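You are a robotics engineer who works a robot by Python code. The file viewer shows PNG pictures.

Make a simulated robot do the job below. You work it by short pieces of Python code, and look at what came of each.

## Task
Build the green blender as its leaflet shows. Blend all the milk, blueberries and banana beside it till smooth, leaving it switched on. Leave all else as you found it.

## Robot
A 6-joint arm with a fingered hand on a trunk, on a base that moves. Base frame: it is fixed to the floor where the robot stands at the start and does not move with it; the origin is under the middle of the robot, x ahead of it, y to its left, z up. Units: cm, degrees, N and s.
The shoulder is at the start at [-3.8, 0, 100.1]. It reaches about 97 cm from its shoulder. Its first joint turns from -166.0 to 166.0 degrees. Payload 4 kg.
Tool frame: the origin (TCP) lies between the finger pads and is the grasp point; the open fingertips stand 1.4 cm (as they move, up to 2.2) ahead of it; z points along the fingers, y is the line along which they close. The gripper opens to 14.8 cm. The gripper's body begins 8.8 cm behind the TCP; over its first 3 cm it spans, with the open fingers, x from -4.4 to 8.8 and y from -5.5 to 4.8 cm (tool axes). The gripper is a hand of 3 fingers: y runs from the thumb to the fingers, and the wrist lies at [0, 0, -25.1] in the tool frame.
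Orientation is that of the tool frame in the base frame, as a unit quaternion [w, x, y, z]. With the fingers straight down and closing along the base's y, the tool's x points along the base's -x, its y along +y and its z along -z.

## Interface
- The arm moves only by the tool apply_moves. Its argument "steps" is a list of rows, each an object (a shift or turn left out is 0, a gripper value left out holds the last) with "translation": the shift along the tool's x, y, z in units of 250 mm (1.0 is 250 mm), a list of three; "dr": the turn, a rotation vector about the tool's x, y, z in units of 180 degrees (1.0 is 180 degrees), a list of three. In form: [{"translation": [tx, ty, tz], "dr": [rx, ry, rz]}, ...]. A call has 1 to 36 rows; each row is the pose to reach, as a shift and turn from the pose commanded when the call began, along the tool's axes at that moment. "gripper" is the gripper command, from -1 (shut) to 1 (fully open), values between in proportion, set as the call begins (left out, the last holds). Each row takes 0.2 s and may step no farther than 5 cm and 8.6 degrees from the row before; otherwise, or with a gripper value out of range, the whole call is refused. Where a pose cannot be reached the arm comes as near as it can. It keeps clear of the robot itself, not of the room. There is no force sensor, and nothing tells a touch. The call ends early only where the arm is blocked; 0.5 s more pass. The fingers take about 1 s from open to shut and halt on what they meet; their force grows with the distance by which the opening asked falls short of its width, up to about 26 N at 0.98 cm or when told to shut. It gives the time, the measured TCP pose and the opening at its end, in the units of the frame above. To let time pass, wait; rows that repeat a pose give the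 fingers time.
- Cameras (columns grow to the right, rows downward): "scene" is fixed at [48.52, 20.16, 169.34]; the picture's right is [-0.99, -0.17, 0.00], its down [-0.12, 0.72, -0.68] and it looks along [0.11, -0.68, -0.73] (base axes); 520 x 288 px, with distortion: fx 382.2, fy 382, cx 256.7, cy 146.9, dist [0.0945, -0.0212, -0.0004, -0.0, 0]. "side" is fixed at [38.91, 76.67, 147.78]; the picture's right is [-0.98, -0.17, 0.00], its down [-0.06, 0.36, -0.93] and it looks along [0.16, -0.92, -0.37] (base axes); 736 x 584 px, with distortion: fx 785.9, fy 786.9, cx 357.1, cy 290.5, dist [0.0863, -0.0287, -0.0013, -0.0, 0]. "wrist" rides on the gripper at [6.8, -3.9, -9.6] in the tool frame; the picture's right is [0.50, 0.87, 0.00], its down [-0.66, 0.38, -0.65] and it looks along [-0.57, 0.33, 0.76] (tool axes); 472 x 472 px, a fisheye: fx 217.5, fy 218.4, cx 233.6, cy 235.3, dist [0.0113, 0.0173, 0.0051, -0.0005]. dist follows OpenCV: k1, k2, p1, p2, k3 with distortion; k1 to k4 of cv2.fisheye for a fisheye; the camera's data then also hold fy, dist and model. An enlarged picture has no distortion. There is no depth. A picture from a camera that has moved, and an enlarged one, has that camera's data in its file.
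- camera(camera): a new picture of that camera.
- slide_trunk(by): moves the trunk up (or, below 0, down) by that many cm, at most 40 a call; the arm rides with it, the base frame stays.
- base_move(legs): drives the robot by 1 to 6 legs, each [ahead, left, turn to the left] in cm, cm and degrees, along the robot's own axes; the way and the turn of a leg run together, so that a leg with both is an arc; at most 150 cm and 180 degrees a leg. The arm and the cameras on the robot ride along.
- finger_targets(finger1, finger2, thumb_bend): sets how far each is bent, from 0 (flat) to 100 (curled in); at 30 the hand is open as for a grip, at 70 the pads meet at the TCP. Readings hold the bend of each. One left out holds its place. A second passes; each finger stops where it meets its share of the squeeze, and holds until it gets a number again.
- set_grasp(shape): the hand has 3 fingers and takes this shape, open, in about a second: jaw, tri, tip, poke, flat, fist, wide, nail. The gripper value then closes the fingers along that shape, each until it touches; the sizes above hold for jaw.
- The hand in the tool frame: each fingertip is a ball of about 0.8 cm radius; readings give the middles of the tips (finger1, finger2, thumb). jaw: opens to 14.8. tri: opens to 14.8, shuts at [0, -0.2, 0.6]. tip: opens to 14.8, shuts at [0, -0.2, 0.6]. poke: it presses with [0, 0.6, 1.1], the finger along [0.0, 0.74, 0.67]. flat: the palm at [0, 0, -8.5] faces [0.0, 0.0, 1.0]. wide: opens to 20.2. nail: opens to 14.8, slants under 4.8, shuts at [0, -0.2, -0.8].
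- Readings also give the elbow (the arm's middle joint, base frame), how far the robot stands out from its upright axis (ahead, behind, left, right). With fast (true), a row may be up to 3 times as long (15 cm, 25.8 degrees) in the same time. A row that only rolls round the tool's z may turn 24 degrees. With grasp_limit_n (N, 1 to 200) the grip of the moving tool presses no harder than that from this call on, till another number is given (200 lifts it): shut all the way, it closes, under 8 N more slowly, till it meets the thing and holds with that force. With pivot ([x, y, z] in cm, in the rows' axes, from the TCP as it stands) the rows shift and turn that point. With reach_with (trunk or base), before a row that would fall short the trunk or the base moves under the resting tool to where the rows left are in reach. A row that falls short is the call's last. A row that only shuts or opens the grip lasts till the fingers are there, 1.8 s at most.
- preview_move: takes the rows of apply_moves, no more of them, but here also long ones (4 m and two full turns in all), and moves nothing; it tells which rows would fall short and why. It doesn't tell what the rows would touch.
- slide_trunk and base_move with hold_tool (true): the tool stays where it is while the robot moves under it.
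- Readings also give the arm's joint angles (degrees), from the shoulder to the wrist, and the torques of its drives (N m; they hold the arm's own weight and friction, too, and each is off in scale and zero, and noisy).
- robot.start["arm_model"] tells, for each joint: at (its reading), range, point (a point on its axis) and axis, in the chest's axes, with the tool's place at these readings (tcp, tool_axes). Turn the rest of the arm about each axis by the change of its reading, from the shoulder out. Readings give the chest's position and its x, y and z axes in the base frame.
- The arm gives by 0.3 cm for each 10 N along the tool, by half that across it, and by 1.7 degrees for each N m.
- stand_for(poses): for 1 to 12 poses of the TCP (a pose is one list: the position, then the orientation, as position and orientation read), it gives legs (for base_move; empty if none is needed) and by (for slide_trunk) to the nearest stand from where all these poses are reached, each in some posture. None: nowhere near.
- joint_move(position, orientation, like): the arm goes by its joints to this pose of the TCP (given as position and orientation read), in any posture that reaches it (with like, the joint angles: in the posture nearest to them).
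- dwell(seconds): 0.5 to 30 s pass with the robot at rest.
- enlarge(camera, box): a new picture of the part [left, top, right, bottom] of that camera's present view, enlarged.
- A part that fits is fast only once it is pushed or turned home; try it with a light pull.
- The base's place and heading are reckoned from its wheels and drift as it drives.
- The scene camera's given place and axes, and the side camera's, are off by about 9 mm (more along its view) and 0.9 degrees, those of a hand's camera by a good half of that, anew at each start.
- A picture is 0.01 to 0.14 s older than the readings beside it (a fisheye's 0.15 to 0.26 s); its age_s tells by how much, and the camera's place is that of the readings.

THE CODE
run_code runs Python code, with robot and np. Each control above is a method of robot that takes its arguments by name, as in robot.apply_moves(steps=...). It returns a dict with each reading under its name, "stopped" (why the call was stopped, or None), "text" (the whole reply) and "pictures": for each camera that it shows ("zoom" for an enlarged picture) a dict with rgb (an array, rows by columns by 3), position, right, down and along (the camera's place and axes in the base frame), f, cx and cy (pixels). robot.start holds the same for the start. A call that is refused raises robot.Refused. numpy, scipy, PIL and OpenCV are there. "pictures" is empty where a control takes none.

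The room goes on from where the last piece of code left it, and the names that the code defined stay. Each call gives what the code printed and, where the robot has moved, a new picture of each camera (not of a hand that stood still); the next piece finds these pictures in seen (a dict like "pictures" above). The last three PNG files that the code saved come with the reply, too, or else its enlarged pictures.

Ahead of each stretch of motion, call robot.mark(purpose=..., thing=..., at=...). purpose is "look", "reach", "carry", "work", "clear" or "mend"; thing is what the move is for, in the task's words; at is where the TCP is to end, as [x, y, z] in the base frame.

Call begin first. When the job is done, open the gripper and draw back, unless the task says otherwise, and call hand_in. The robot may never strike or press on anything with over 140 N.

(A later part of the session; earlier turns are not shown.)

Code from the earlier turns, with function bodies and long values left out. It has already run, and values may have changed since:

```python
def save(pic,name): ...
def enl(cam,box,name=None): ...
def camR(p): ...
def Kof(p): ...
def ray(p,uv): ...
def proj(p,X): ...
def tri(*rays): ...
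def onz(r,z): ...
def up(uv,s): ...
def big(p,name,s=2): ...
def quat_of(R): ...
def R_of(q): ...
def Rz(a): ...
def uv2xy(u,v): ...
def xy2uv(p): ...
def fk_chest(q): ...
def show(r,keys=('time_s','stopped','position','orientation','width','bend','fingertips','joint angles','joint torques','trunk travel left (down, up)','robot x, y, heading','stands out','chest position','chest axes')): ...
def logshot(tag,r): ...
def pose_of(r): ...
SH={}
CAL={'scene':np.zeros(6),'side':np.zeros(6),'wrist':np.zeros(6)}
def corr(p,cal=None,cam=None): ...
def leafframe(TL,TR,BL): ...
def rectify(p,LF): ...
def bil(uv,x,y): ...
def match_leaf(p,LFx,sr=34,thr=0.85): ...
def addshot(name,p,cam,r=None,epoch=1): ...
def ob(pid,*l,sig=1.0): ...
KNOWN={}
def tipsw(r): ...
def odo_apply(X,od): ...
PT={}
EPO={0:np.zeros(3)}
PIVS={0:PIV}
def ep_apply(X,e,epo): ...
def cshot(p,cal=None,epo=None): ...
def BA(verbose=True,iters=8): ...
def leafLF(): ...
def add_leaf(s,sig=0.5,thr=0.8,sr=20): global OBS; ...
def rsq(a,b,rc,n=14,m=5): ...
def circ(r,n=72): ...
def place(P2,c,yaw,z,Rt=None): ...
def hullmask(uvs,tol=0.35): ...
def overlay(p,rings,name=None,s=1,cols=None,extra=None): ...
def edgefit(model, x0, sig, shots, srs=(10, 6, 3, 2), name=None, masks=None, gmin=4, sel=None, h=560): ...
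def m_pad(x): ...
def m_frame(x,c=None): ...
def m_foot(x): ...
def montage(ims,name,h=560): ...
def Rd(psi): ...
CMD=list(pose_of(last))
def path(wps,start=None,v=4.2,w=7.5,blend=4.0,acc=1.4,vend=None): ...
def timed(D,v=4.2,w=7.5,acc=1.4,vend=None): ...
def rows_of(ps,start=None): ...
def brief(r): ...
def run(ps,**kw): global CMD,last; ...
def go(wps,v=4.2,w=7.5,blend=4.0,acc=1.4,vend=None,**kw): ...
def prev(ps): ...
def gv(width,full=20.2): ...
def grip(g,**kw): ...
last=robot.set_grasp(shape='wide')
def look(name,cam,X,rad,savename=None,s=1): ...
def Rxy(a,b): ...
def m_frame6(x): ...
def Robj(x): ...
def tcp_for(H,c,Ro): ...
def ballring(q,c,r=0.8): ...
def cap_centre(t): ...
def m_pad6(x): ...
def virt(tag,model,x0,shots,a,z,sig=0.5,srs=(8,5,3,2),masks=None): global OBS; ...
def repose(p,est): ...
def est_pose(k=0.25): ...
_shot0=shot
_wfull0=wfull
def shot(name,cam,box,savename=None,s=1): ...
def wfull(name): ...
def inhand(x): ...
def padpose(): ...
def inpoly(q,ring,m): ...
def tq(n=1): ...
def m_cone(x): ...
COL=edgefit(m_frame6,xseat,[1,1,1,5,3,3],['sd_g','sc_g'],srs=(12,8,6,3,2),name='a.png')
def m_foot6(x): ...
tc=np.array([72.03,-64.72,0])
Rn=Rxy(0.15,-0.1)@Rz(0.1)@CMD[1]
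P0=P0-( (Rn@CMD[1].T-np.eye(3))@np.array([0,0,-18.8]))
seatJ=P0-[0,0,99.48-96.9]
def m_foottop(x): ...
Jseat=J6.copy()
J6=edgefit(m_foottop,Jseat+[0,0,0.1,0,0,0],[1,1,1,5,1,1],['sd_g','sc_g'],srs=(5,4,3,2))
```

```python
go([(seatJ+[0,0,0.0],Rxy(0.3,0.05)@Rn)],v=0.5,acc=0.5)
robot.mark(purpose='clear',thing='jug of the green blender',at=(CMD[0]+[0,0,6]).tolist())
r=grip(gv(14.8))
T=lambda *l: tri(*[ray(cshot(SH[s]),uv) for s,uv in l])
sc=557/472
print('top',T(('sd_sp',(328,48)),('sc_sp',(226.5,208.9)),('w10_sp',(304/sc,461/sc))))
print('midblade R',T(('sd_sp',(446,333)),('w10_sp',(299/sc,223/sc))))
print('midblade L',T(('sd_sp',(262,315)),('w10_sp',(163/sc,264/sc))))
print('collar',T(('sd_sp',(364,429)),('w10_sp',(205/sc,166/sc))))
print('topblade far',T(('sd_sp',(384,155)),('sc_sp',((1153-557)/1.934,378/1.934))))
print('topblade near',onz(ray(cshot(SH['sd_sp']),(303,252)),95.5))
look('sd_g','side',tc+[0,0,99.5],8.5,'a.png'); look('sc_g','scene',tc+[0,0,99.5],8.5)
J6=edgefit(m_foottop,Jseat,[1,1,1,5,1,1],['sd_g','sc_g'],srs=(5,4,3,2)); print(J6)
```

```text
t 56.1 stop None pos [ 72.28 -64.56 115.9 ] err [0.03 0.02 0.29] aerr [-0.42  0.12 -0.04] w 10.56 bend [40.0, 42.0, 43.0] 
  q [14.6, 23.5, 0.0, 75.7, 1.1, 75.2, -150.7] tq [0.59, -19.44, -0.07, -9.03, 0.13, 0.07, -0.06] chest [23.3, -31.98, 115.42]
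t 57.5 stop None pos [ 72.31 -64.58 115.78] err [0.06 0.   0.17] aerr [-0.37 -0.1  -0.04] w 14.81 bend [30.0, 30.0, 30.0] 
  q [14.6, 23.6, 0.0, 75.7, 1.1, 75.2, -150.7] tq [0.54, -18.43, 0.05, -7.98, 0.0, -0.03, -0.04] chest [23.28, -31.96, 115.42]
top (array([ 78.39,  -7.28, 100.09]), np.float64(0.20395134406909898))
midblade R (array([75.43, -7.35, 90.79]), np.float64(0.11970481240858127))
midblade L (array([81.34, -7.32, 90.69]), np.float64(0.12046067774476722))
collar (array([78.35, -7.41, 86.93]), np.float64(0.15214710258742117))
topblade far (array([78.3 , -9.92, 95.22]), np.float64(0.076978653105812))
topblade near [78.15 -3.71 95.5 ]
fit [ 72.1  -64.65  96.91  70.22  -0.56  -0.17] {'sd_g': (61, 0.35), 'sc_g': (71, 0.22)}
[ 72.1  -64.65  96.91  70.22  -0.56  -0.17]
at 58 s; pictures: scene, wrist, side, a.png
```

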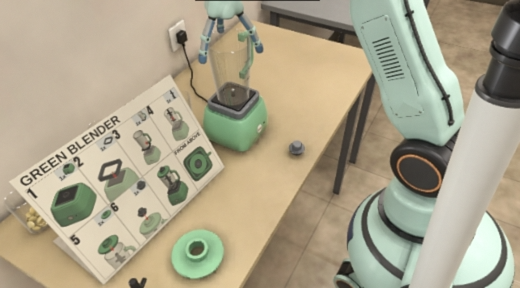

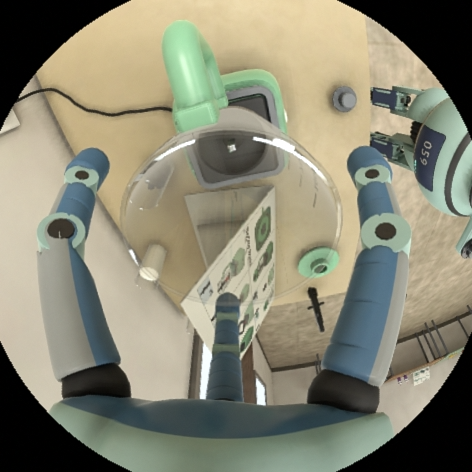

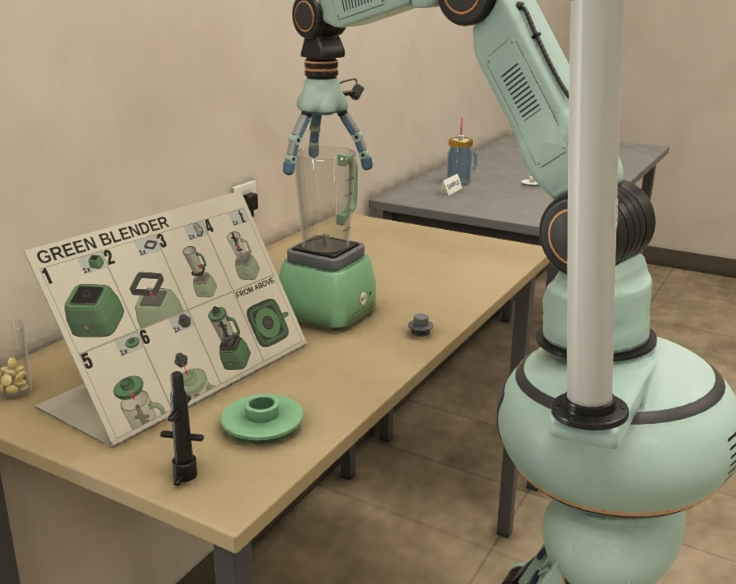

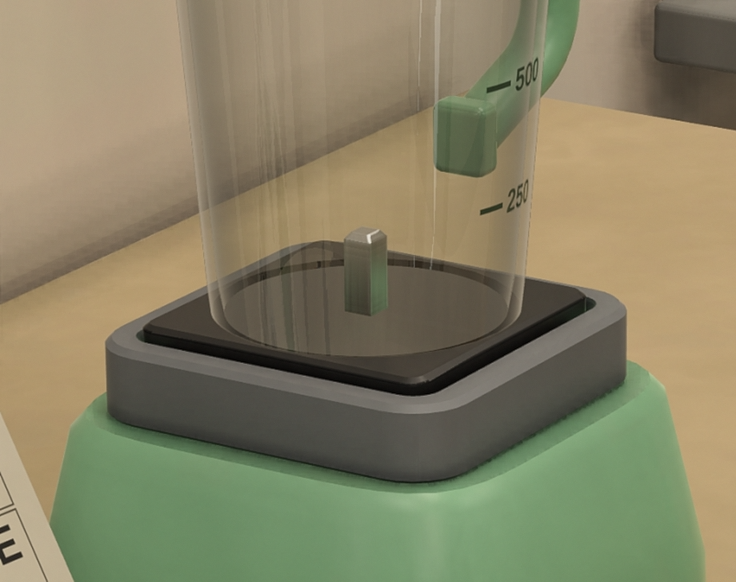

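```python
def joint_rz(s,uv,az,off):
    p,R=SH[s]['tcp']; o,d=ray(cshot(SH[s]),uv); o=R.T@(o-p); d=R.T@d
    e=np.array([np.cos(np.radians(az)),np.sin(np.radians(az)),0]); nn=np.array([-e[1],e[0],0]); nn*=np.sign(nn@o)
    t=(off-nn@o)/(nn@d); X=o+t*d; return np.array([X@e,X[2]])
for s,pts in {'w1':[(191,686),(239,522),(1158,693),(1112,522)],'w3':[(163,688),(267,534),(1180,697),(1112,528)],'w4':[(341,700),(535,640),(952,718),(808,622)]}.items():
    print(s,'thumb mid/dist',joint_rz(s,up(pts[0],3),-90,.85),joint_rz(s,up(pts[1],3),-90,.78),'f1',joint_rz(s,up(pts[2],3),30,.85),joint_rz(s,up(pts[3],3),30,.78))
wfull('w11'); look('sd_t','side',CMD[0]+[0,0,3],10,'a.png')
JT=np.array([72.08,-64.67])
def m_rim(x):
    c=np.array([x[0],x[1],0]); return [(place(circ(x[2]),c,0,x[3]),'all')]
overlay(SH['w11'],[m_rim([*JT,5.8,116.9])[0][0],m_rim([*JT,5.5,117.05])[0][0]],'b.png',s=3);
```

```text
w1 thumb mid/dist [ 6.69 -4.74] [ 7.94 -1.65] f1 [ 6.62 -4.65] [ 7.8  -1.33]
w3 thumb mid/dist [ 6.98 -4.92] [ 7.45 -1.63] f1 [ 6.8  -4.75] [ 7.72 -1.37]
w4 thumb mid/dist [ 5.04 -3.79] [ 2.96 -1.05] f1 [ 4.43 -3.62] [ 2.91 -0.42]
at 58 s; pictures: a.png, b.png
```

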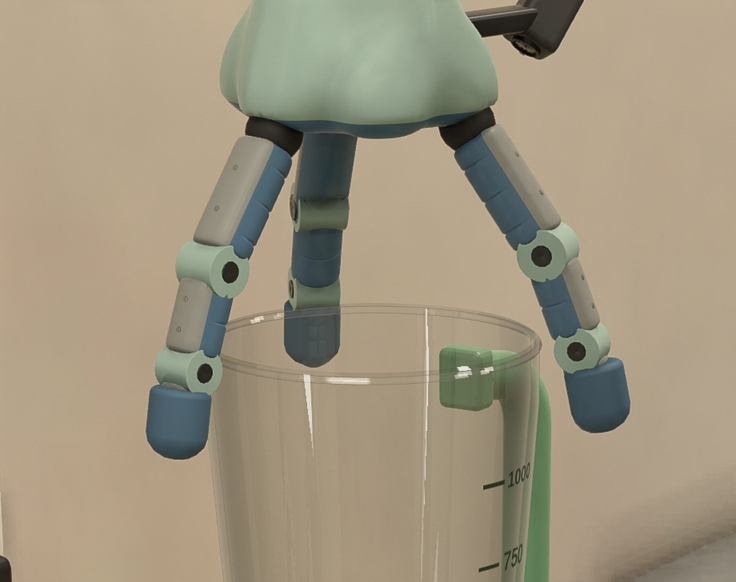

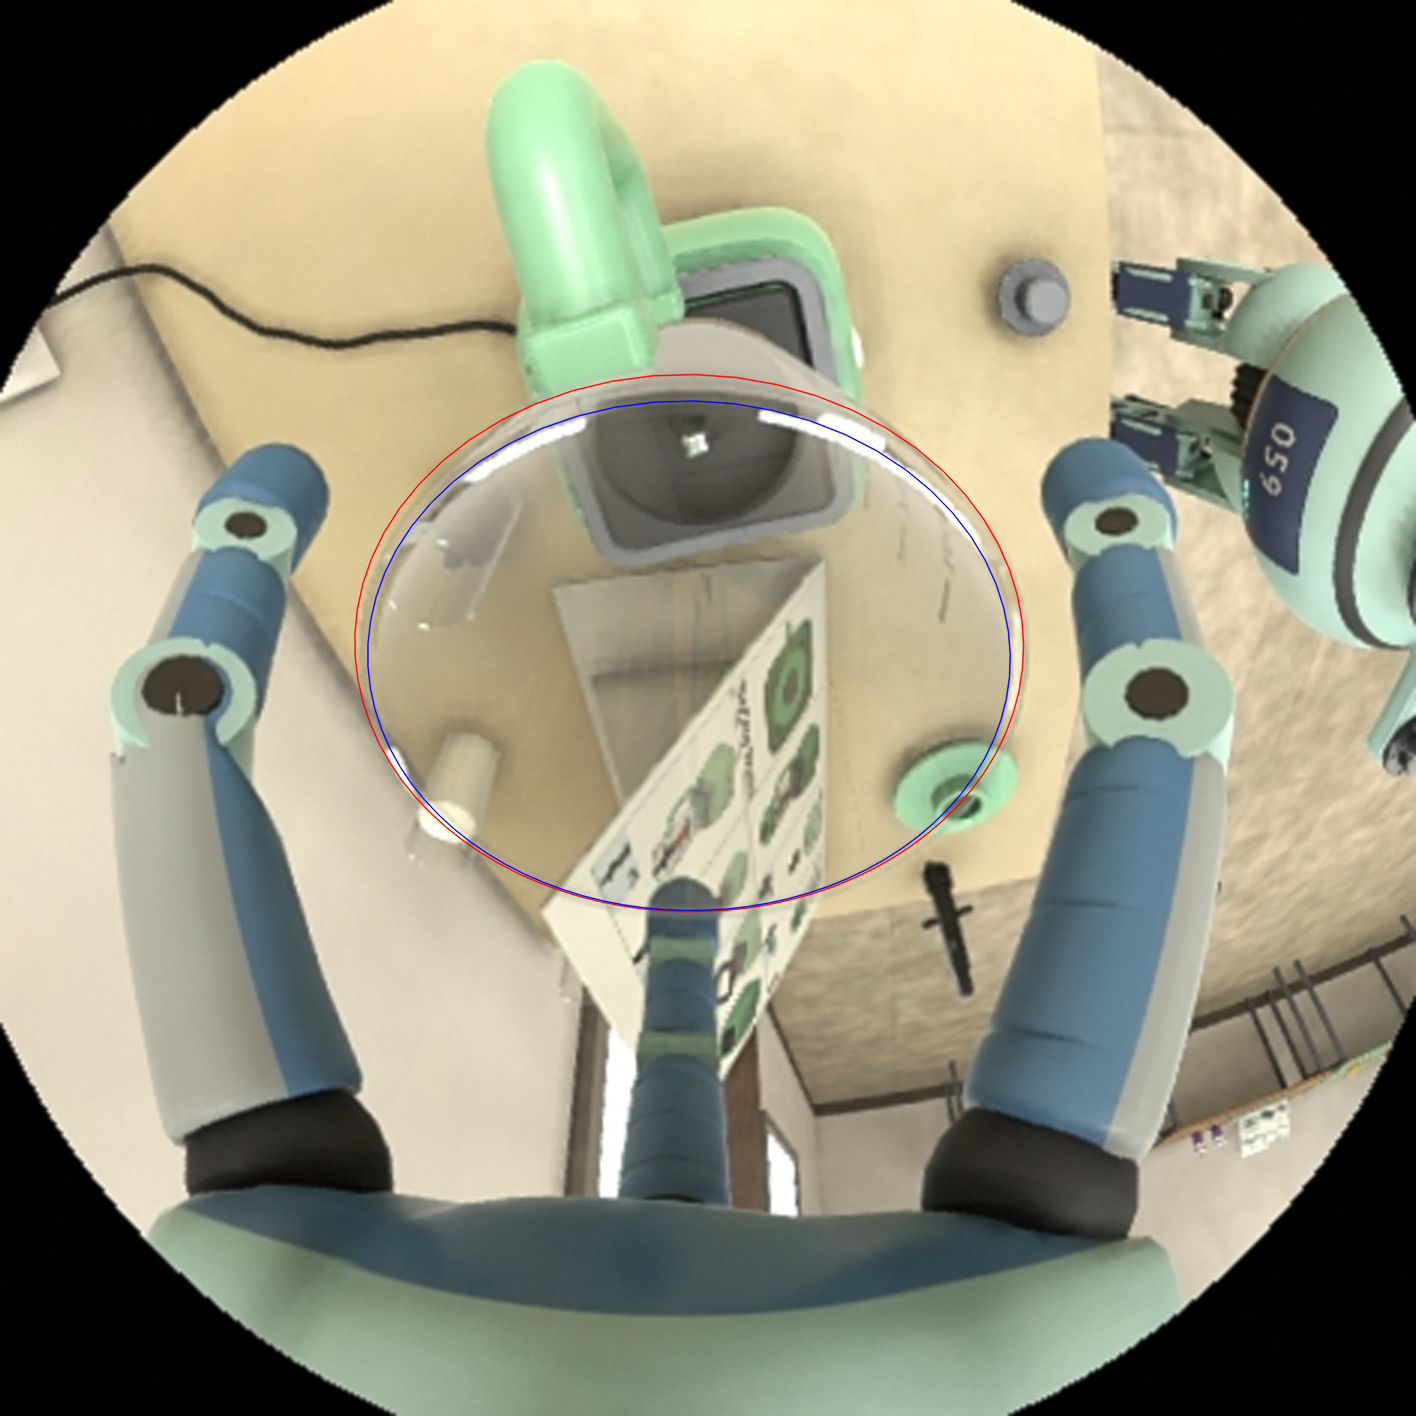

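```python
shot('sd_ban','side',[0,312,60,408]); shot('sc_ban','scene',[0,185,60,240]); shot('sc_blue','scene',[165,75,205,115]); shot('sc_milk','scene',[78,112,108,135])
montage([SH[s]['rgb'] for s in('sd_ban','w7_ban')],'a.png',h=700)
montage([SH[s]['rgb'] for s in('w7_milk','w9_milk','w10_milk')],'b.png',h=472)
montage([SH[s]['rgb'] for s in('w7_blue','sc_blue')],'c.png',h=472)
```

```text
at 58 s; pictures: a.png, b.png, c.png
```

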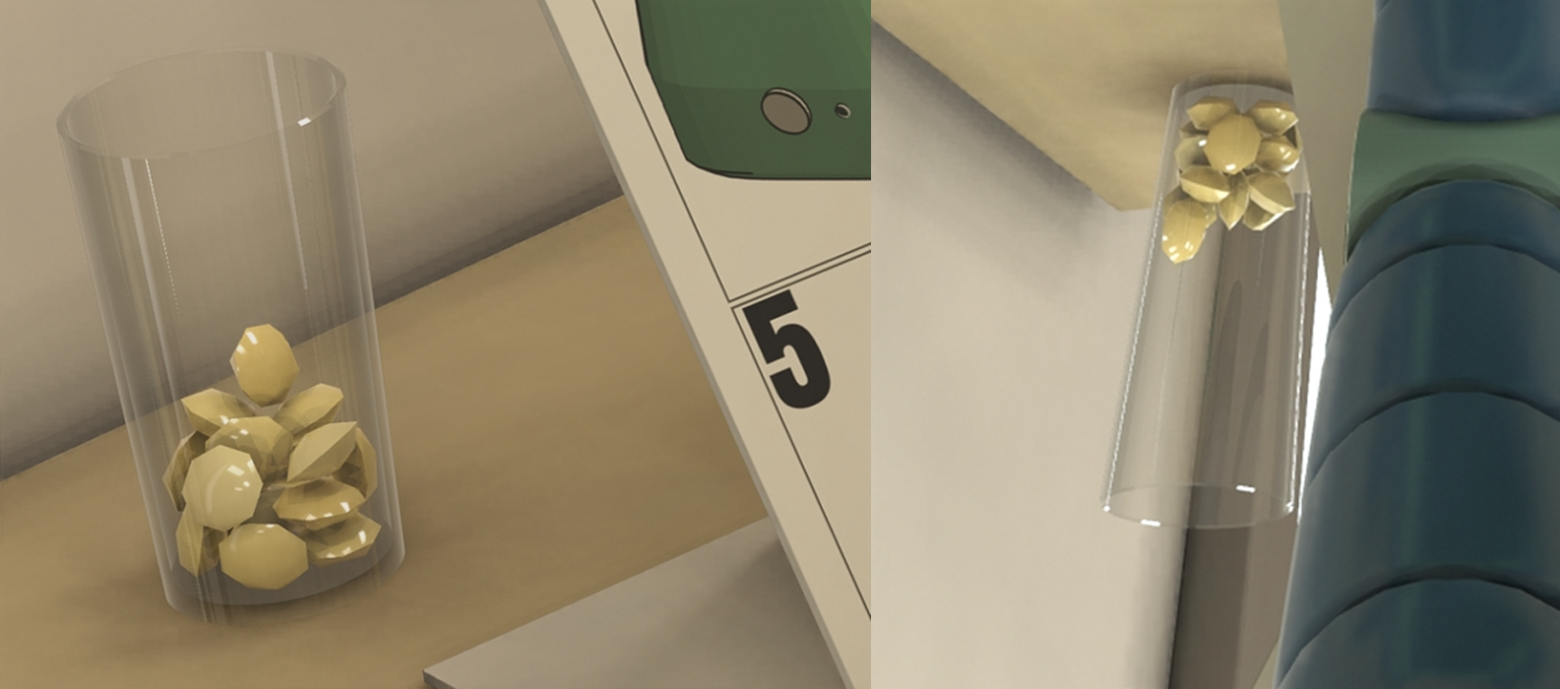

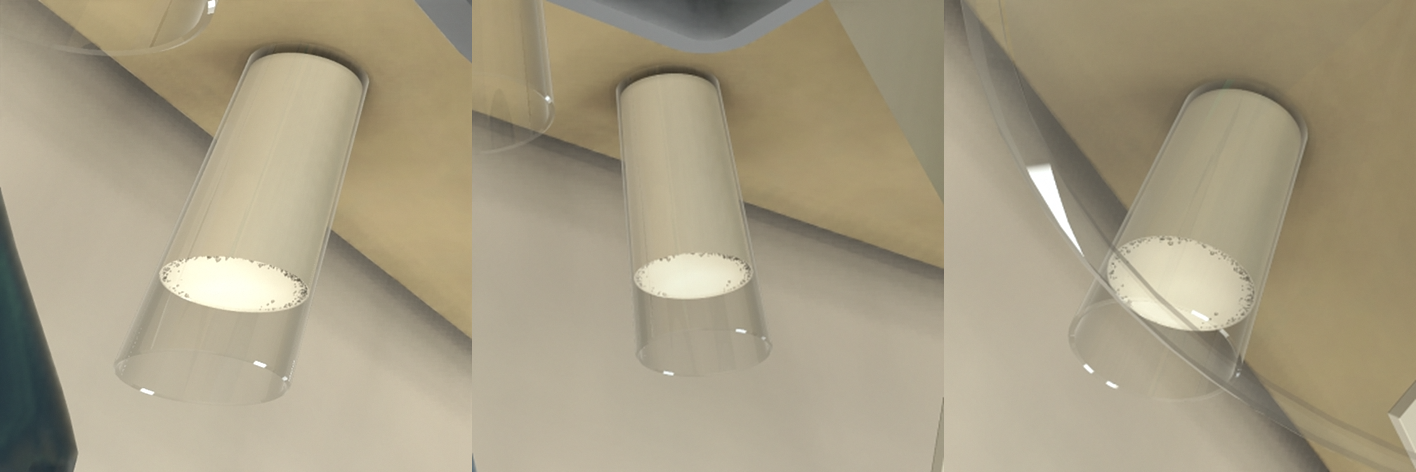

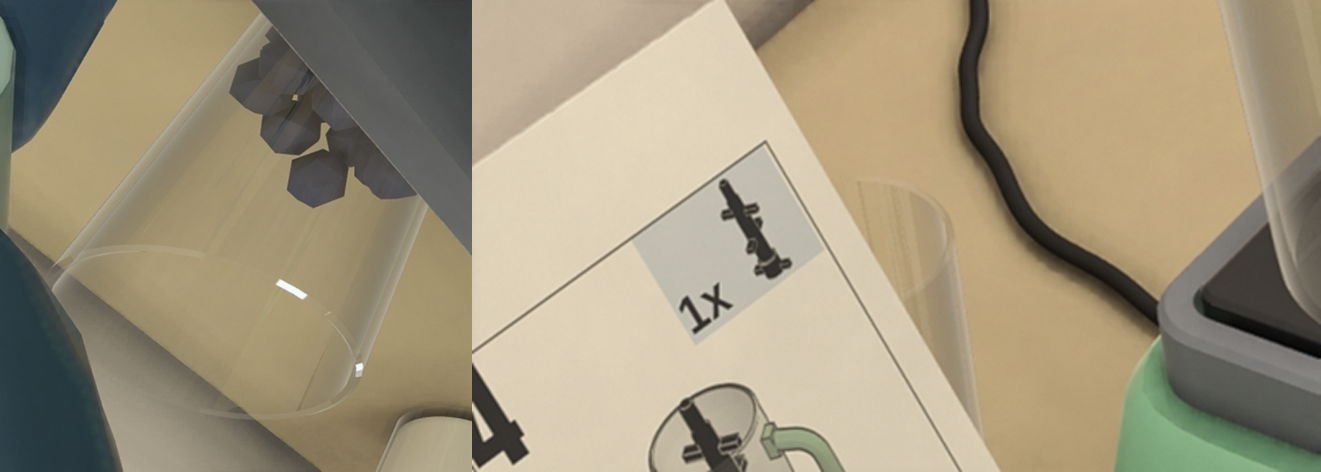

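```python
k=689/582; k2=689/472
def rad_of(s,X,a,b):
    q=cshot(SH[s]); d1=ray(q,a)[1]; d2=ray(q,b)[1]; return np.linalg.norm(X-q['position'])*np.sin(np.arccos(d1@d2)/2)
ban=T(('sd_ban',(202/k,103/k)),('w7_ban',((1198-871)/k2,505/k2))); print('banana rim',ban,rad_of('sd_ban',ban[0],(57/k,124/k),(346/k,82/k)))
b0=onz(ray(cshot(SH['sd_ban']),(286/k,574/k)),84.7); print('banana bottom',b0,rad_of('sd_ban',b0,(167/k,600/k),(405/k,551/k)))
mk=T(('w7_milk',(202,377)),('w9_milk',(704-472,352)),('w10_milk',(1155-944,349)),('w4_milk',(226,353))); print('milk rim',mk,rad_of('w7_milk',mk[0],(114,366),(290,388)))
ms=T(('w7_milk',(234,283)),('w9_milk',(693-472,275)),('w10_milk',(1181-944,283)),('w4_milk',(216.5,280))); print('milk surf',ms,rad_of('w7_milk',ms[0],(160,274),(309,293)))
bl=T(('w7_blue',(208,330)),('w1_base',(183,411))); print('blue rim',bl,rad_of('w1_base',bl[0],(146.5,411),(220,411)))
def m_glass(x): 
    c=np.array([x[0],x[1],0]); return [(place(circ(x[2]),c,0,x[3]),'all'),(place(circ(x[4]),c,0,84.75),'none')]
GB=edgefit(m_glass,[*bl[0][:2],3.2,bl[0][2],2.7],[1,1,.3,1,.01],['w7_blue','sc_blue','w1_base','w4_blue'],srs=(10,6,3),gmin=1.5,name='a.png')
GM=edgefit(m_glass,[*mk[0][:2],3.2,mk[0][2],2.7],[1,1,.3,1,.01],['w7_milk','w9_milk','w10_milk','w4_milk'],srs=(6,4,3),gmin=1.2,name='b.png')
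GN=edgefit(m_glass,[*ban[0][:2],3.2,ban[0][2],2.7],[1,1,.3,1,.01],['sd_ban','w7_ban','sc_ban'],srs=(8,5,3),gmin=1.2,name='c.png')
n_=np.array([np.cos(np.radians(-19.8)),np.sin(np.radians(-19.8))]); t_=np.array([-n_[1],n_[0]])
for nm,p in dict(blue=GB,milk=GM,ban=GN,jug=JT,Tnear=PT['Tnear'],Tfar=PT['Tfar'],Tback=PT['Tback'],TL=PT['leafTL'],BL=PT['leafBL'],BR=PT['leafBR'],robot=np.array(last['robot x, y, heading']),sp=np.array([78.37,-7.33]),lid=PT['lidT'],cap=PT['capT']).items(): print(nm,xy2uv(p))
o,ex,ey=leafLF(); print(o,ex,ey,xy2uv(o+ex*40.3),o+ex*40.3)
print('wall: socket',T(('w1_sock',(302,287)),('sc_far',(52,41.5))), 'back edge',[xy2uv(onz(ray(cshot(SH['w7_milk']),u),84.75)) for u in((110,52),(470,335))])
```

```text
banana rim (array([113.99, -23.75,  96.28]), np.float64(0.12128955795656236)) 2.891103523565583
banana bottom [113.76 -23.53  84.7 ] 2.484749315469959
milk rim (array([106.64, -49.27,  96.32]), np.float64(0.24839174667467043)) 2.858658313401225
milk surf (array([106.82, -49.21,  93.2 ]), np.float64(0.2598224356986481)) 2.585764071099497
blue rim (array([ 88.12, -65.65,  96.76]), np.float64(0.06111309248714533)) 2.832809491310782
fit [ 87.92 -65.8    3.04  96.91   2.7 ] {'w7_blue': (29, 0.61), 'sc_blue': (19, 1.46), 'w1_base': (43, 1.32), 'w4_blue': (20, 0.8)}
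fit [106.17 -49.44   3.03  96.58   2.7 ] {'w7_milk': (32, 0.97), 'w9_milk': (8, 2.48), 'w10_milk': (40, 0.87), 'w4_milk': (51, 0.86)}
fit [113.86 -23.52   2.76  96.38   2.7 ] {'sd_ban': (51, 0.62), 'w7_ban': (59, 1.26), 'sc_ban': (45, 1.12)}
blue [105.01 -32.13]
milk [116.64 -10.56]
ban [115.09  16.44]
jug [ 89.72 -36.43]
Tnear [62.48 26.26]
Tfar [ 62.87 -99.23]
Tback [125.27 -99.38]
TL [104.32  18.47]
BL [89.37 20.03]
BR [ 84.55 -21.7 ]
robot [ 37.72 -21.96]
sp [76.22 19.65]
lid [74.91  4.28]
cap [ 69.12 -37.46]
[104.05 -18.26 111.05] [-0.46 -0.93 -0.  ] [-0.47  0.23 -0.9 ] [ 99.27 -23.55] [ 85.42 -55.78 111.05]
wall: socket (array([ 92.76, -88.98, 107.06]), np.float64(0.8389896853284484)) back edge [array([124.72, -13.57]), array([124.63,  20.27])]
at 58 s; pictures: a.png, b.png, c.png
```

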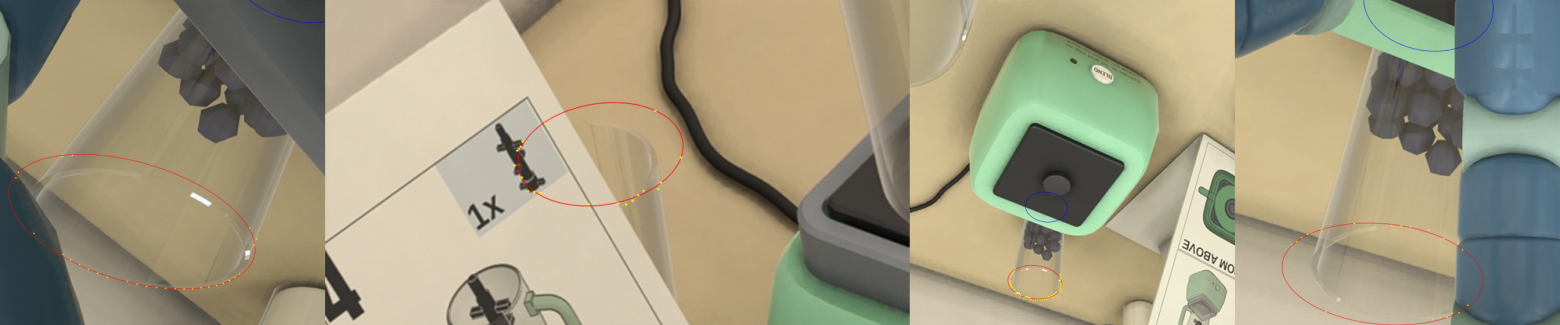

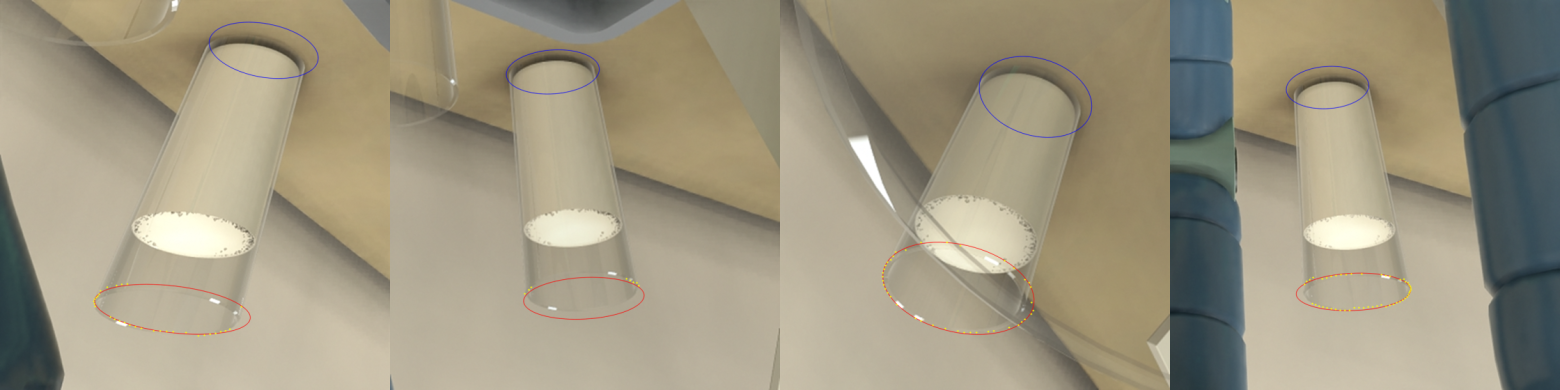

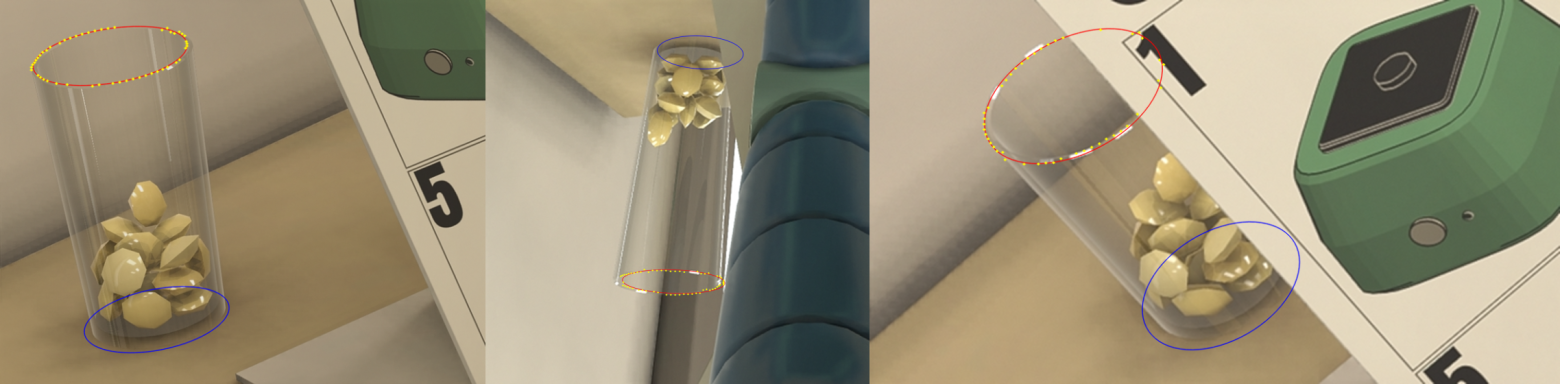

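```python
GL=dict(blue=np.array([88.3,-65.65]),milk=np.array([106.8,-49.3]),banana=np.array([113.95,-23.65]))
q=cshot(SH['w11'])
for nm,uv in dict(body=(1242,520),low=(1226,345),knee=(1112,430),mast=(1400,745)).items():
    r_=ray(q,up(uv,3)); print(nm,[np.r_[xy2uv(onz(r_,z)),z] for z in (45,60,75,85,90,95,100)])
addshot('sdx',robot.camera(camera='side')['pictures']['side'],'side'); q=cshot(SH['sdx'])
for nm,uv in dict(front=(498,418),f2=(505,460),f3=(520,490),mastb=(588,410),masttop=(595,0)).items():
    o,d=ray(q,uv); ou=xy2uv(o); du=xy2uv(d)
    print(nm,[np.r_[ou+du*t,o[2]+d[2]*t] for t in [(v-ou[1])/du[1] for v in(-22,-18,8,11)]])
print(last['text'])
big(SH['sdx'],'a.png',1)
```

```text
body [array([ 9.04,  6.14, 45.  ]), array([23.81, -3.21, 60.  ]), array([ 38.57, -12.56,  75.  ]), array([ 48.42, -18.79,  85.  ]), array([ 53.34, -21.9 ,  90.  ]), array([ 58.27, -25.02,  95.  ]), array([ 63.19, -28.13, 100.  ])]
low [array([ 17.81, -22.76,  45.  ]), array([ 30.93, -26.69,  60.  ]), array([ 44.05, -30.61,  75.  ]), array([ 52.8 , -33.23,  85.  ]), array([ 57.18, -34.54,  90.  ]), array([ 61.55, -35.84,  95.  ]), array([ 65.93, -37.15, 100.  ])]
knee [array([ 37.1 , -11.32,  45.  ]), array([ 46.61, -17.39,  60.  ]), array([ 56.11, -23.46,  75.  ]), array([ 62.44, -27.51,  85.  ]), array([ 65.61, -29.53,  90.  ]), array([ 68.78, -31.56,  95.  ]), array([ 71.95, -33.58, 100.  ])]
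mast [array([-82.12,  84.57,  45.  ]), array([-50.25,  60.5 ,  60.  ]), array([-18.38,  36.44,  75.  ]), array([ 2.87, 20.4 , 85.  ]), array([13.5 , 12.38, 90.  ]), array([24.12,  4.36, 95.  ]), array([ 34.74,  -3.66, 100.  ])]
front [array([ 47.36, -22.  ,  81.02]), array([ 46.  , -18.  ,  83.52]), array([37.12,  8.  , 99.73]), array([ 36.1,  11. , 101.6])]
f2 [array([ 45.62, -22.  ,  73.64]), array([ 44.32, -18.  ,  76.41]), array([35.87,  8.  , 94.41]), array([34.89, 11.  , 96.49])]
f3 [array([ 42.68, -22.  ,  68.9 ]), array([ 41.49, -18.  ,  71.84]), array([33.75,  8.  , 90.99]), array([32.86, 11.  , 93.2 ])]
mastb [array([ 33.53, -22.  ,  86.83]), array([ 32.67, -18.  ,  89.11]), array([ 27.15,   8.  , 103.92]), array([ 26.51,  11.  , 105.62])]
masttop [array([ 39.54, -22.  , 144.38]), array([ 38.47, -18.  , 144.51]), array([ 31.49,   8.  , 145.41]), array([ 30.68,  11.  , 145.51])]
time_s: 57.5
position: [72.31, -64.58, 115.78]
orientation: [-0.001, -0.222, 0.975, -0.003]
width: 14.81
shape: wide
bend: [30.0, 30.0, 30.0]
fingertips: [[7.17, 4.12, 0.57], [-7.01, 4.09, 0.6], [0.03, -8.19, 0.64]]
joint angles: [14.6, 23.6, 0.0, 75.7, 1.1, 75.2, -150.7]
joint torques: [0.54, -18.43, 0.05, -7.98, 0.0, -0.03, -0.04]
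elbow: [44.33, -44.73, 146.14]
joints allow a turn about the tool's z of: [320.0, -20.0]
trunk travel left (down, up): [-29.9, 1.8]
robot x, y, heading: [28.05, -33.44, -20.4]
stands out: [59.9, 26.0, 36.6, 26.0]
chest position: [23.28, -31.96, 115.42]
chest axes: [[0.9331, -0.3452, -0.101], [0.347, 0.9379, 0.0], [0.0947, -0.035, 0.9949]]
at 58 s; pictures: a.png
```

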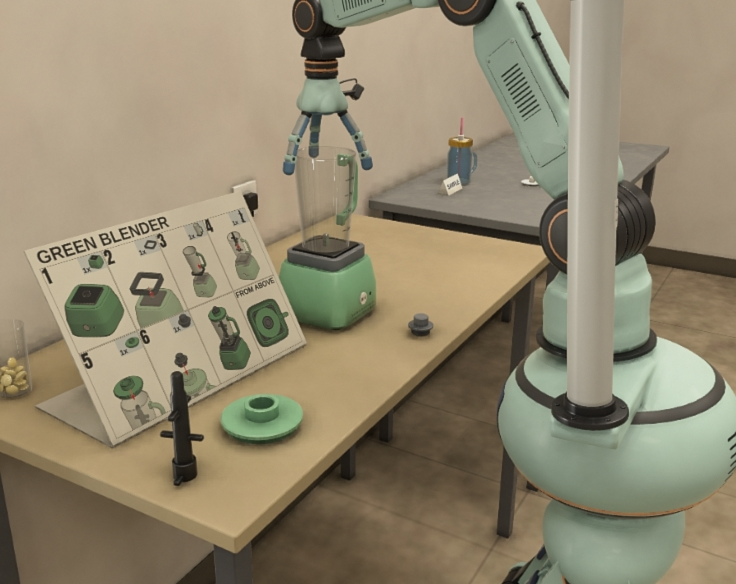

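```python
SP=np.array([78.37,-7.33,100.1])
x0,y0,h0=last['robot x, y, heading']; tgt=uv2xy(48.5,-9.0); dxy=tgt-[x0,y0]; leg=Rz(-h0)[:2,:2]@dxy; print(leg)
last=robot.set_grasp(shape='tri')
robot.mark(purpose='reach',thing='spindle of the green blender',at=[SP[0],SP[1],99.3])
pa=np.r_[SP[:2]-dxy,109]
ps=path([(CMD[0]+[0,0,7],CMD[1]),(np.array([66,-45,121.]),Rd(10)),(pa,Rd(-10))],v=4.2,blend=4); prev(ps)
run(ps)
pre=last; CMDpre=[CMD[0].copy(),CMD[1].copy()]
r=robot.base_move(legs=[[float(leg[0]),float(leg[1]),0.0]]); show(r); last=r; print(xy2uv(np.array(r['robot x, y, heading'])))
```

```text
[10.64 13.07]
every row is in reach
fingertips at the last pose, as now bent (base frame): [[57.5, -10.6, 108.4], [71.5, -13.0, 108.4], [62.4, -23.9, 108.4]]
t 62.3 stop None pos [ 63.67 -15.87 109.16] err [-0.17  0.    0.16] aerr [-0.34  0.03 -0.33] w 14.81 bend [30.0, 30.0, 30.0] 
  q [-47.0, 7.1, 0.0, 114.3, -5.5, 55.0, -50.0] tq [-0.74, -11.54, -0.05, -6.83, -0.02, -0.03, -0.06] chest [23.27, -31.97, 115.42]
time_s 64.4
stopped None
position [78.22, -7.07, 109.21]
orientation [0.0, 0.09, 0.996, -0.003]
width 14.81
bend [30.0, 30.0, 30.0]
fingertips [[7.17, 4.12, 0.57], [-7.01, 4.09, 0.6], [0.03, -8.19, 0.64]]
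joint angles [-47.0, 7.2, 0.0, 114.1, -5.4, 55.1, -50.1]
joint torques [-0.6, -11.62, -0.1, -6.91, 0.05, 0.02, -0.07]
trunk travel left (down, up) [-29.9, 1.8]
robot x, y, heading [42.05, -24.04, -20.3]
stands out [35.3, 26.0, 36.7, 26.0]
chest position [37.73, -22.86, 115.45]
chest axes [[0.9326, -0.3465, -0.1013], [0.3483, 0.9374, -0.0003], [0.095, -0.035, 0.9949]]
[47.71 -8.37]
at 64 s; pictures: scene, wrist, side
```

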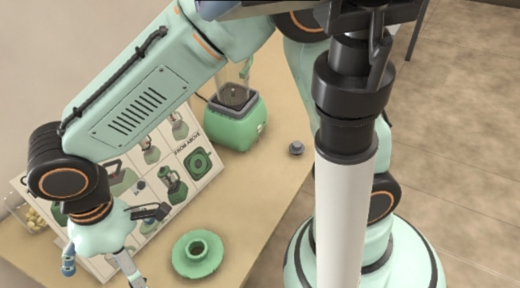

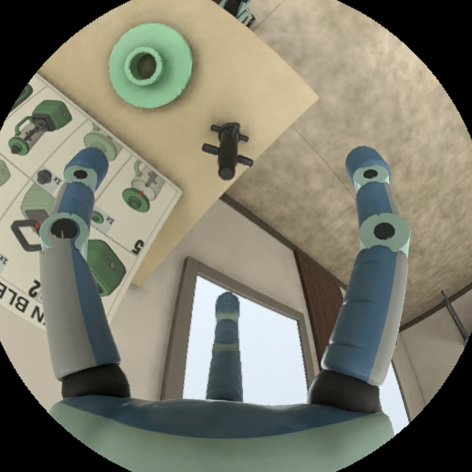

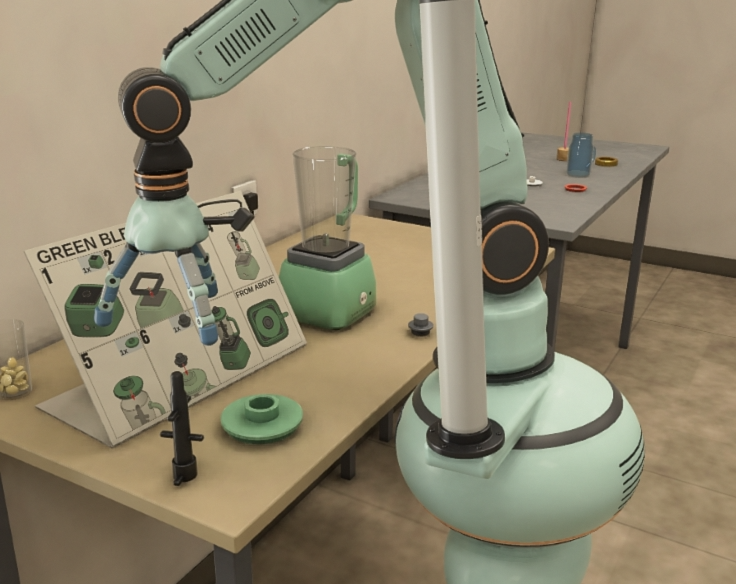

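```python
EPOCH=2; EPO[2]=np.zeros(3); PIVS[2]=np.array([42.05,-24.04,0])
CMD=[pose_of(last)[0], Rd(-10.2)]
_wfull0('w12'); _shot0('w12_leaf','wrist',[10,80,190,290]); _shot0('w12_sp','wrist',[190,110,265,190],'a.png',2); _shot0('w12_lid','wrist',[100,15,200,115])
for s in ('w12','w12_leaf','w12_sp','w12_lid'): repose(SH[s],CMD)
add_leaf('w12_leaf',0.4,sr=30,thr=0.75); add_leaf('w12',0.2,sr=30,thr=0.7)
look('sd_h12','side',CMD[0]+[0,0,1],11,'b.png',2)
BA(verbose=False); print(CAL,EPO)
tw=[ep_apply(CMD[0]+CMD[1]@cap_centre(t),2,EPO) for t in last['fingertips']]
q=cshot(SH['sd_h12']); overlay(SH['sd_h12'],[ballring(q,t,1.0) for t in tw],'b.png',s=2)
montage([SH['w12_lid']['rgb'],SH['w12_leaf']['rgb']],'c.png',h=700)
```

```text
w12_leaf 37
w12 30
{'scene': array([-0.37,  1.15, -0.69, -0.14,  0.41,  0.04]), 'side': array([ 0.56,  0.65,  0.6 , -0.13,  0.01, -0.97]), 'wrist': array([ 0.26, -0.53,  0.68,  0.28, -0.14,  0.29])} {0: array([ 0.33, -0.5 ,  0.14]), 2: array([-0.39,  0.11, -0.15])}
at 64 s; pictures: a.png, b.png, c.png
```

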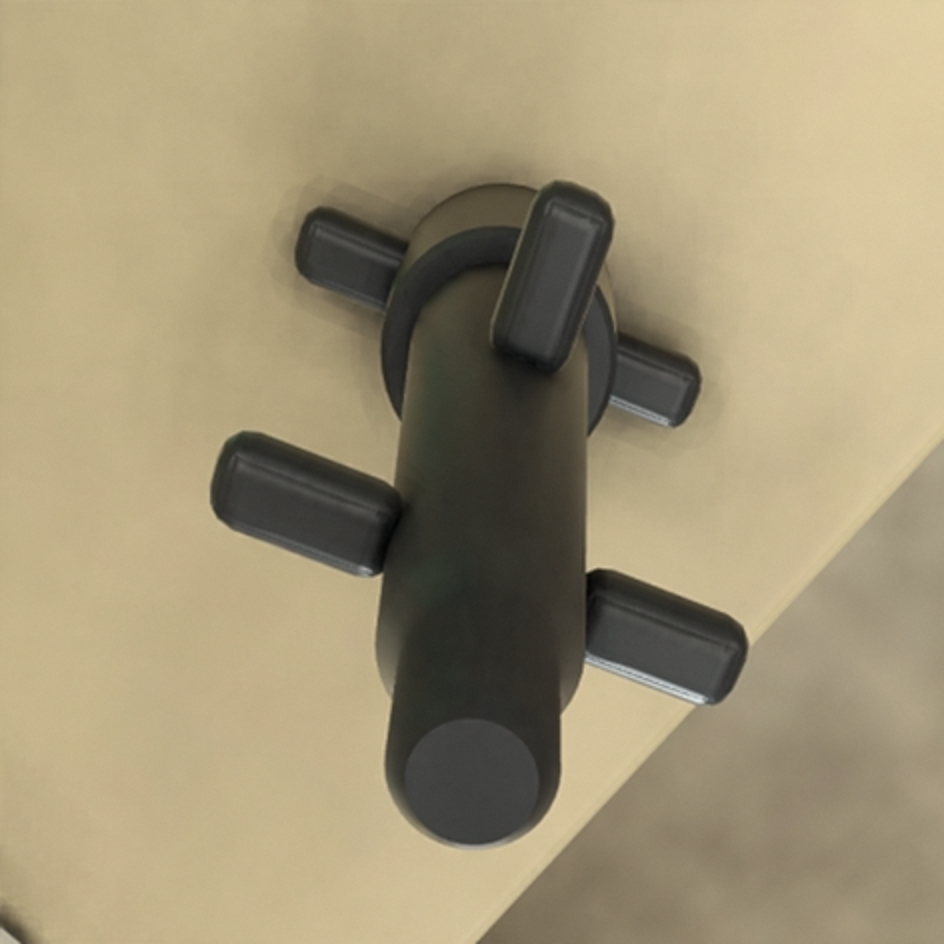

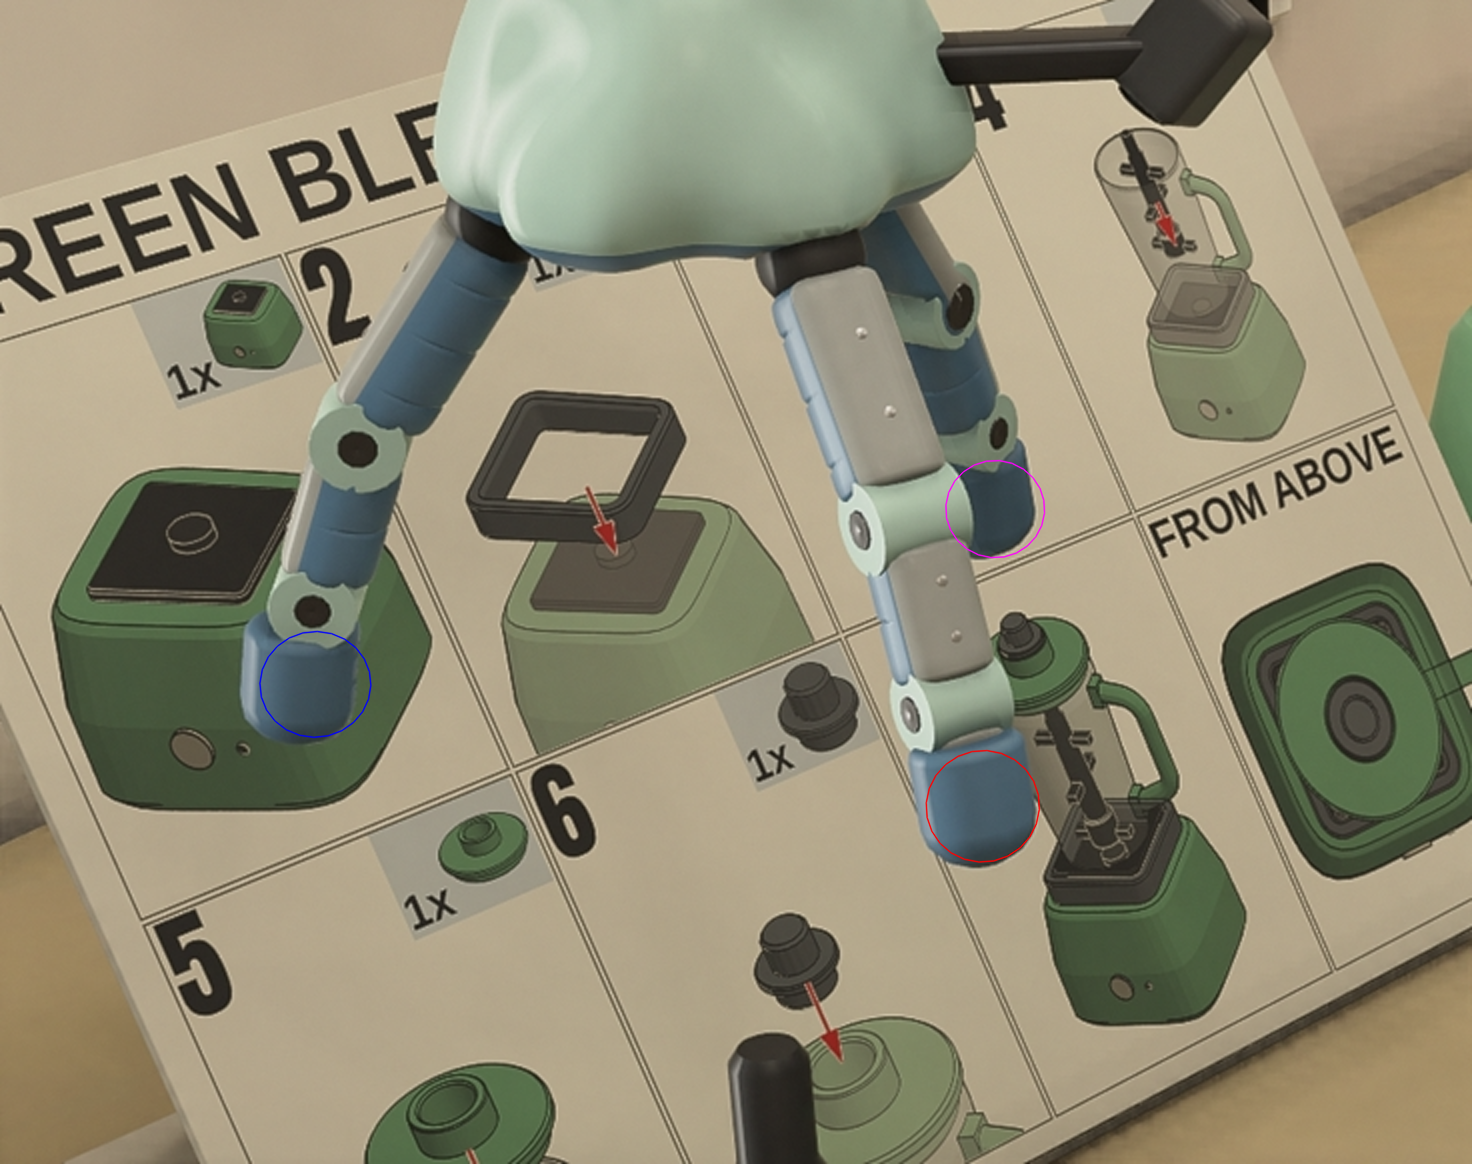

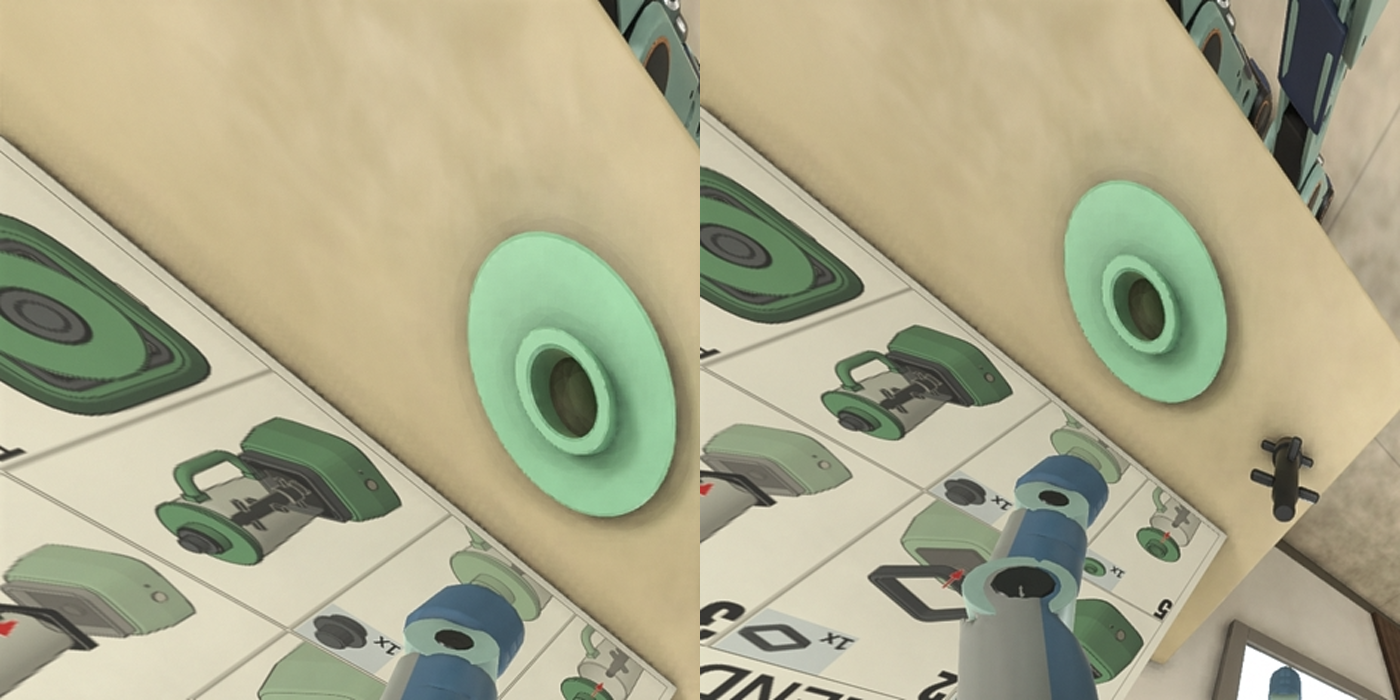

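```python
for i in range(3): KNOWN[f'f12_{i}']=(CMD[0]+CMD[1]@cap_centre(last['fingertips'][i]),2)
ob('f12_0',('sd_h12',(976,811),2),sig=2.5); ob('f12_1',('sd_h12',(297,689),2),sig=2.5); ob('f12_2',('sd_h12',(987,512),2),sig=3)
ob('sptop',('sd_sp',(328,48),1),('sc_sp',(226.5,208.9),1),('w10_sp',(304/sc,461/sc),1),('w12_sp',(472,781),2),sig=1.0)
BA(verbose=False); print(CAL,EPO,PT['sptop'],PT['hub'])
E2=EPO[2].copy()
def pose_of(r):
    p=np.array(r['position'],float); R=R_of(r['orientation'])
    return ep_apply(p,2,{2:E2}),Rz(E2[2])@R
CMD=[ep_apply(CMD[0],2,{2:E2}),Rz(E2[2])@CMD[1]]; print(CMD)
def to_world(p,name,cam):
    p=dict(p); p.update(cam=cam,name=name,epoch=1)
    if cam=='wrist':
        p['tcp']=(np.array(last['position'],float),R_of(last['orientation'])); repose(p,est_pose())
    else: p['tcp']=est_pose()
    SH[name]=p; return p
def shot(name,cam,box,savename=None,s=1):
    p=to_world(enl(cam,[int(round(b)) for b in box]),name,cam)
    if savename: big(p,savename,s)
    return p
def full(name,cam='wrist'): return to_world(robot.camera(camera=cam)['pictures'][cam],name,cam)
wfull=full
def look(name,cam,X,rad,savename=None,s=1):
    p=full('_tmp',cam); q=cshot(p)
    X=np.array(X,float); d=np.array([[1,0,0],[-1,0,0],[0,1,0],[0,-1,0]])@camR(q)*rad
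    u=proj(q,X+d); H,W=p['rgb'].shape[:2]
    return shot(name,cam,[max(0,u[:,0].min()),max(0,u[:,1].min()),min(W,u[:,0].max()),min(H,u[:,1].max())],savename,s)
def spin_rings(x,d):
    c=np.array(x[:3]); Rt=Rxy(x[4],x[5]); out=[]
    L,rh,hh,rs,rt,lb,wb,z1,z2,z3=d
    for z in (0.1,hh/2,hh): out.append((place(circ(rh,48),c,0,z,Rt),'hullA'))
    for z in np.linspace(hh+.5,L-3.4,7): out.append((place(circ(rs,48),c,0,z,Rt),'hullB'))
    for z in (L-2.6,L-1.5,L-0.35): out.append((place(circ(rt,48),c,0,z,Rt),'hullC'))
    out.append((place(circ(rt*0.75,48),c,0,L,Rt),'hullC'))
    for k,(z,a) in enumerate(((z1,90),(z2,0),(z3,90))):
        for dz,sh in ((-wb,.2),(-wb+.08,.06),(-wb+.22,0),(wb-.22,0),(wb-.08,.06),(wb,.2)): out.append((place(rsq(lb-sh,wb-sh,.25-sh,n=16,m=3),c,x[3]+a,z+dz,Rt),f'hull{k}'))
    return out
top=PT['sptop']
def m_sp0(y): return spin_rings([y[0],y[1],y[2],y[3],0,0],y[4:])
Y=edgefit(m_sp0,[top[0],top[1],84.6,0.3,top[2]-84.6,1.5,2.5,1.08,.77,3.0,.42,0.8,6.1,10.6],[.5,.5,.5,3,.5,.2,.3,.2,.1,.3,.1,.5,.5,.5],['sd_sp','w12_sp','w10_sp'],srs=(8,6,4,3,2),gmin=14,name='a.png')
SD=Y[4:]
```

```text
{'scene': array([-0.37,  1.06, -0.78, -0.22,  0.36,  0.11]), 'side': array([ 0.57,  0.57,  0.53, -0.23, -0.06, -0.86]), 'wrist': array([ 0.35, -0.51,  0.62,  0.25, -0.18,  0.23])} {0: array([ 0.37, -0.56,  0.2 ]), 2: array([-0.32,  0.01, -0.03])} [ 78.49  -7.1  100.29] [ 72.05 -64.74  97.45]
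[array([ 77.91,  -7.08, 109.21]), array([[-0.98,  0.18,  0.  ],
       [ 0.18,  0.98,  0.  ],
       [ 0.  ,  0.  , -1.  ]])]
fit [78.49 -6.95 84.71 -0.01 15.58  1.52  2.59  1.12  0.86  2.97  0.38  0.9   5.75 10.52] {'sd_sp': (154, 0.69), 'w12_sp': (169, 0.49), 'w10_sp': (248, 0.46)}
at 64 s; pictures: a.png
```

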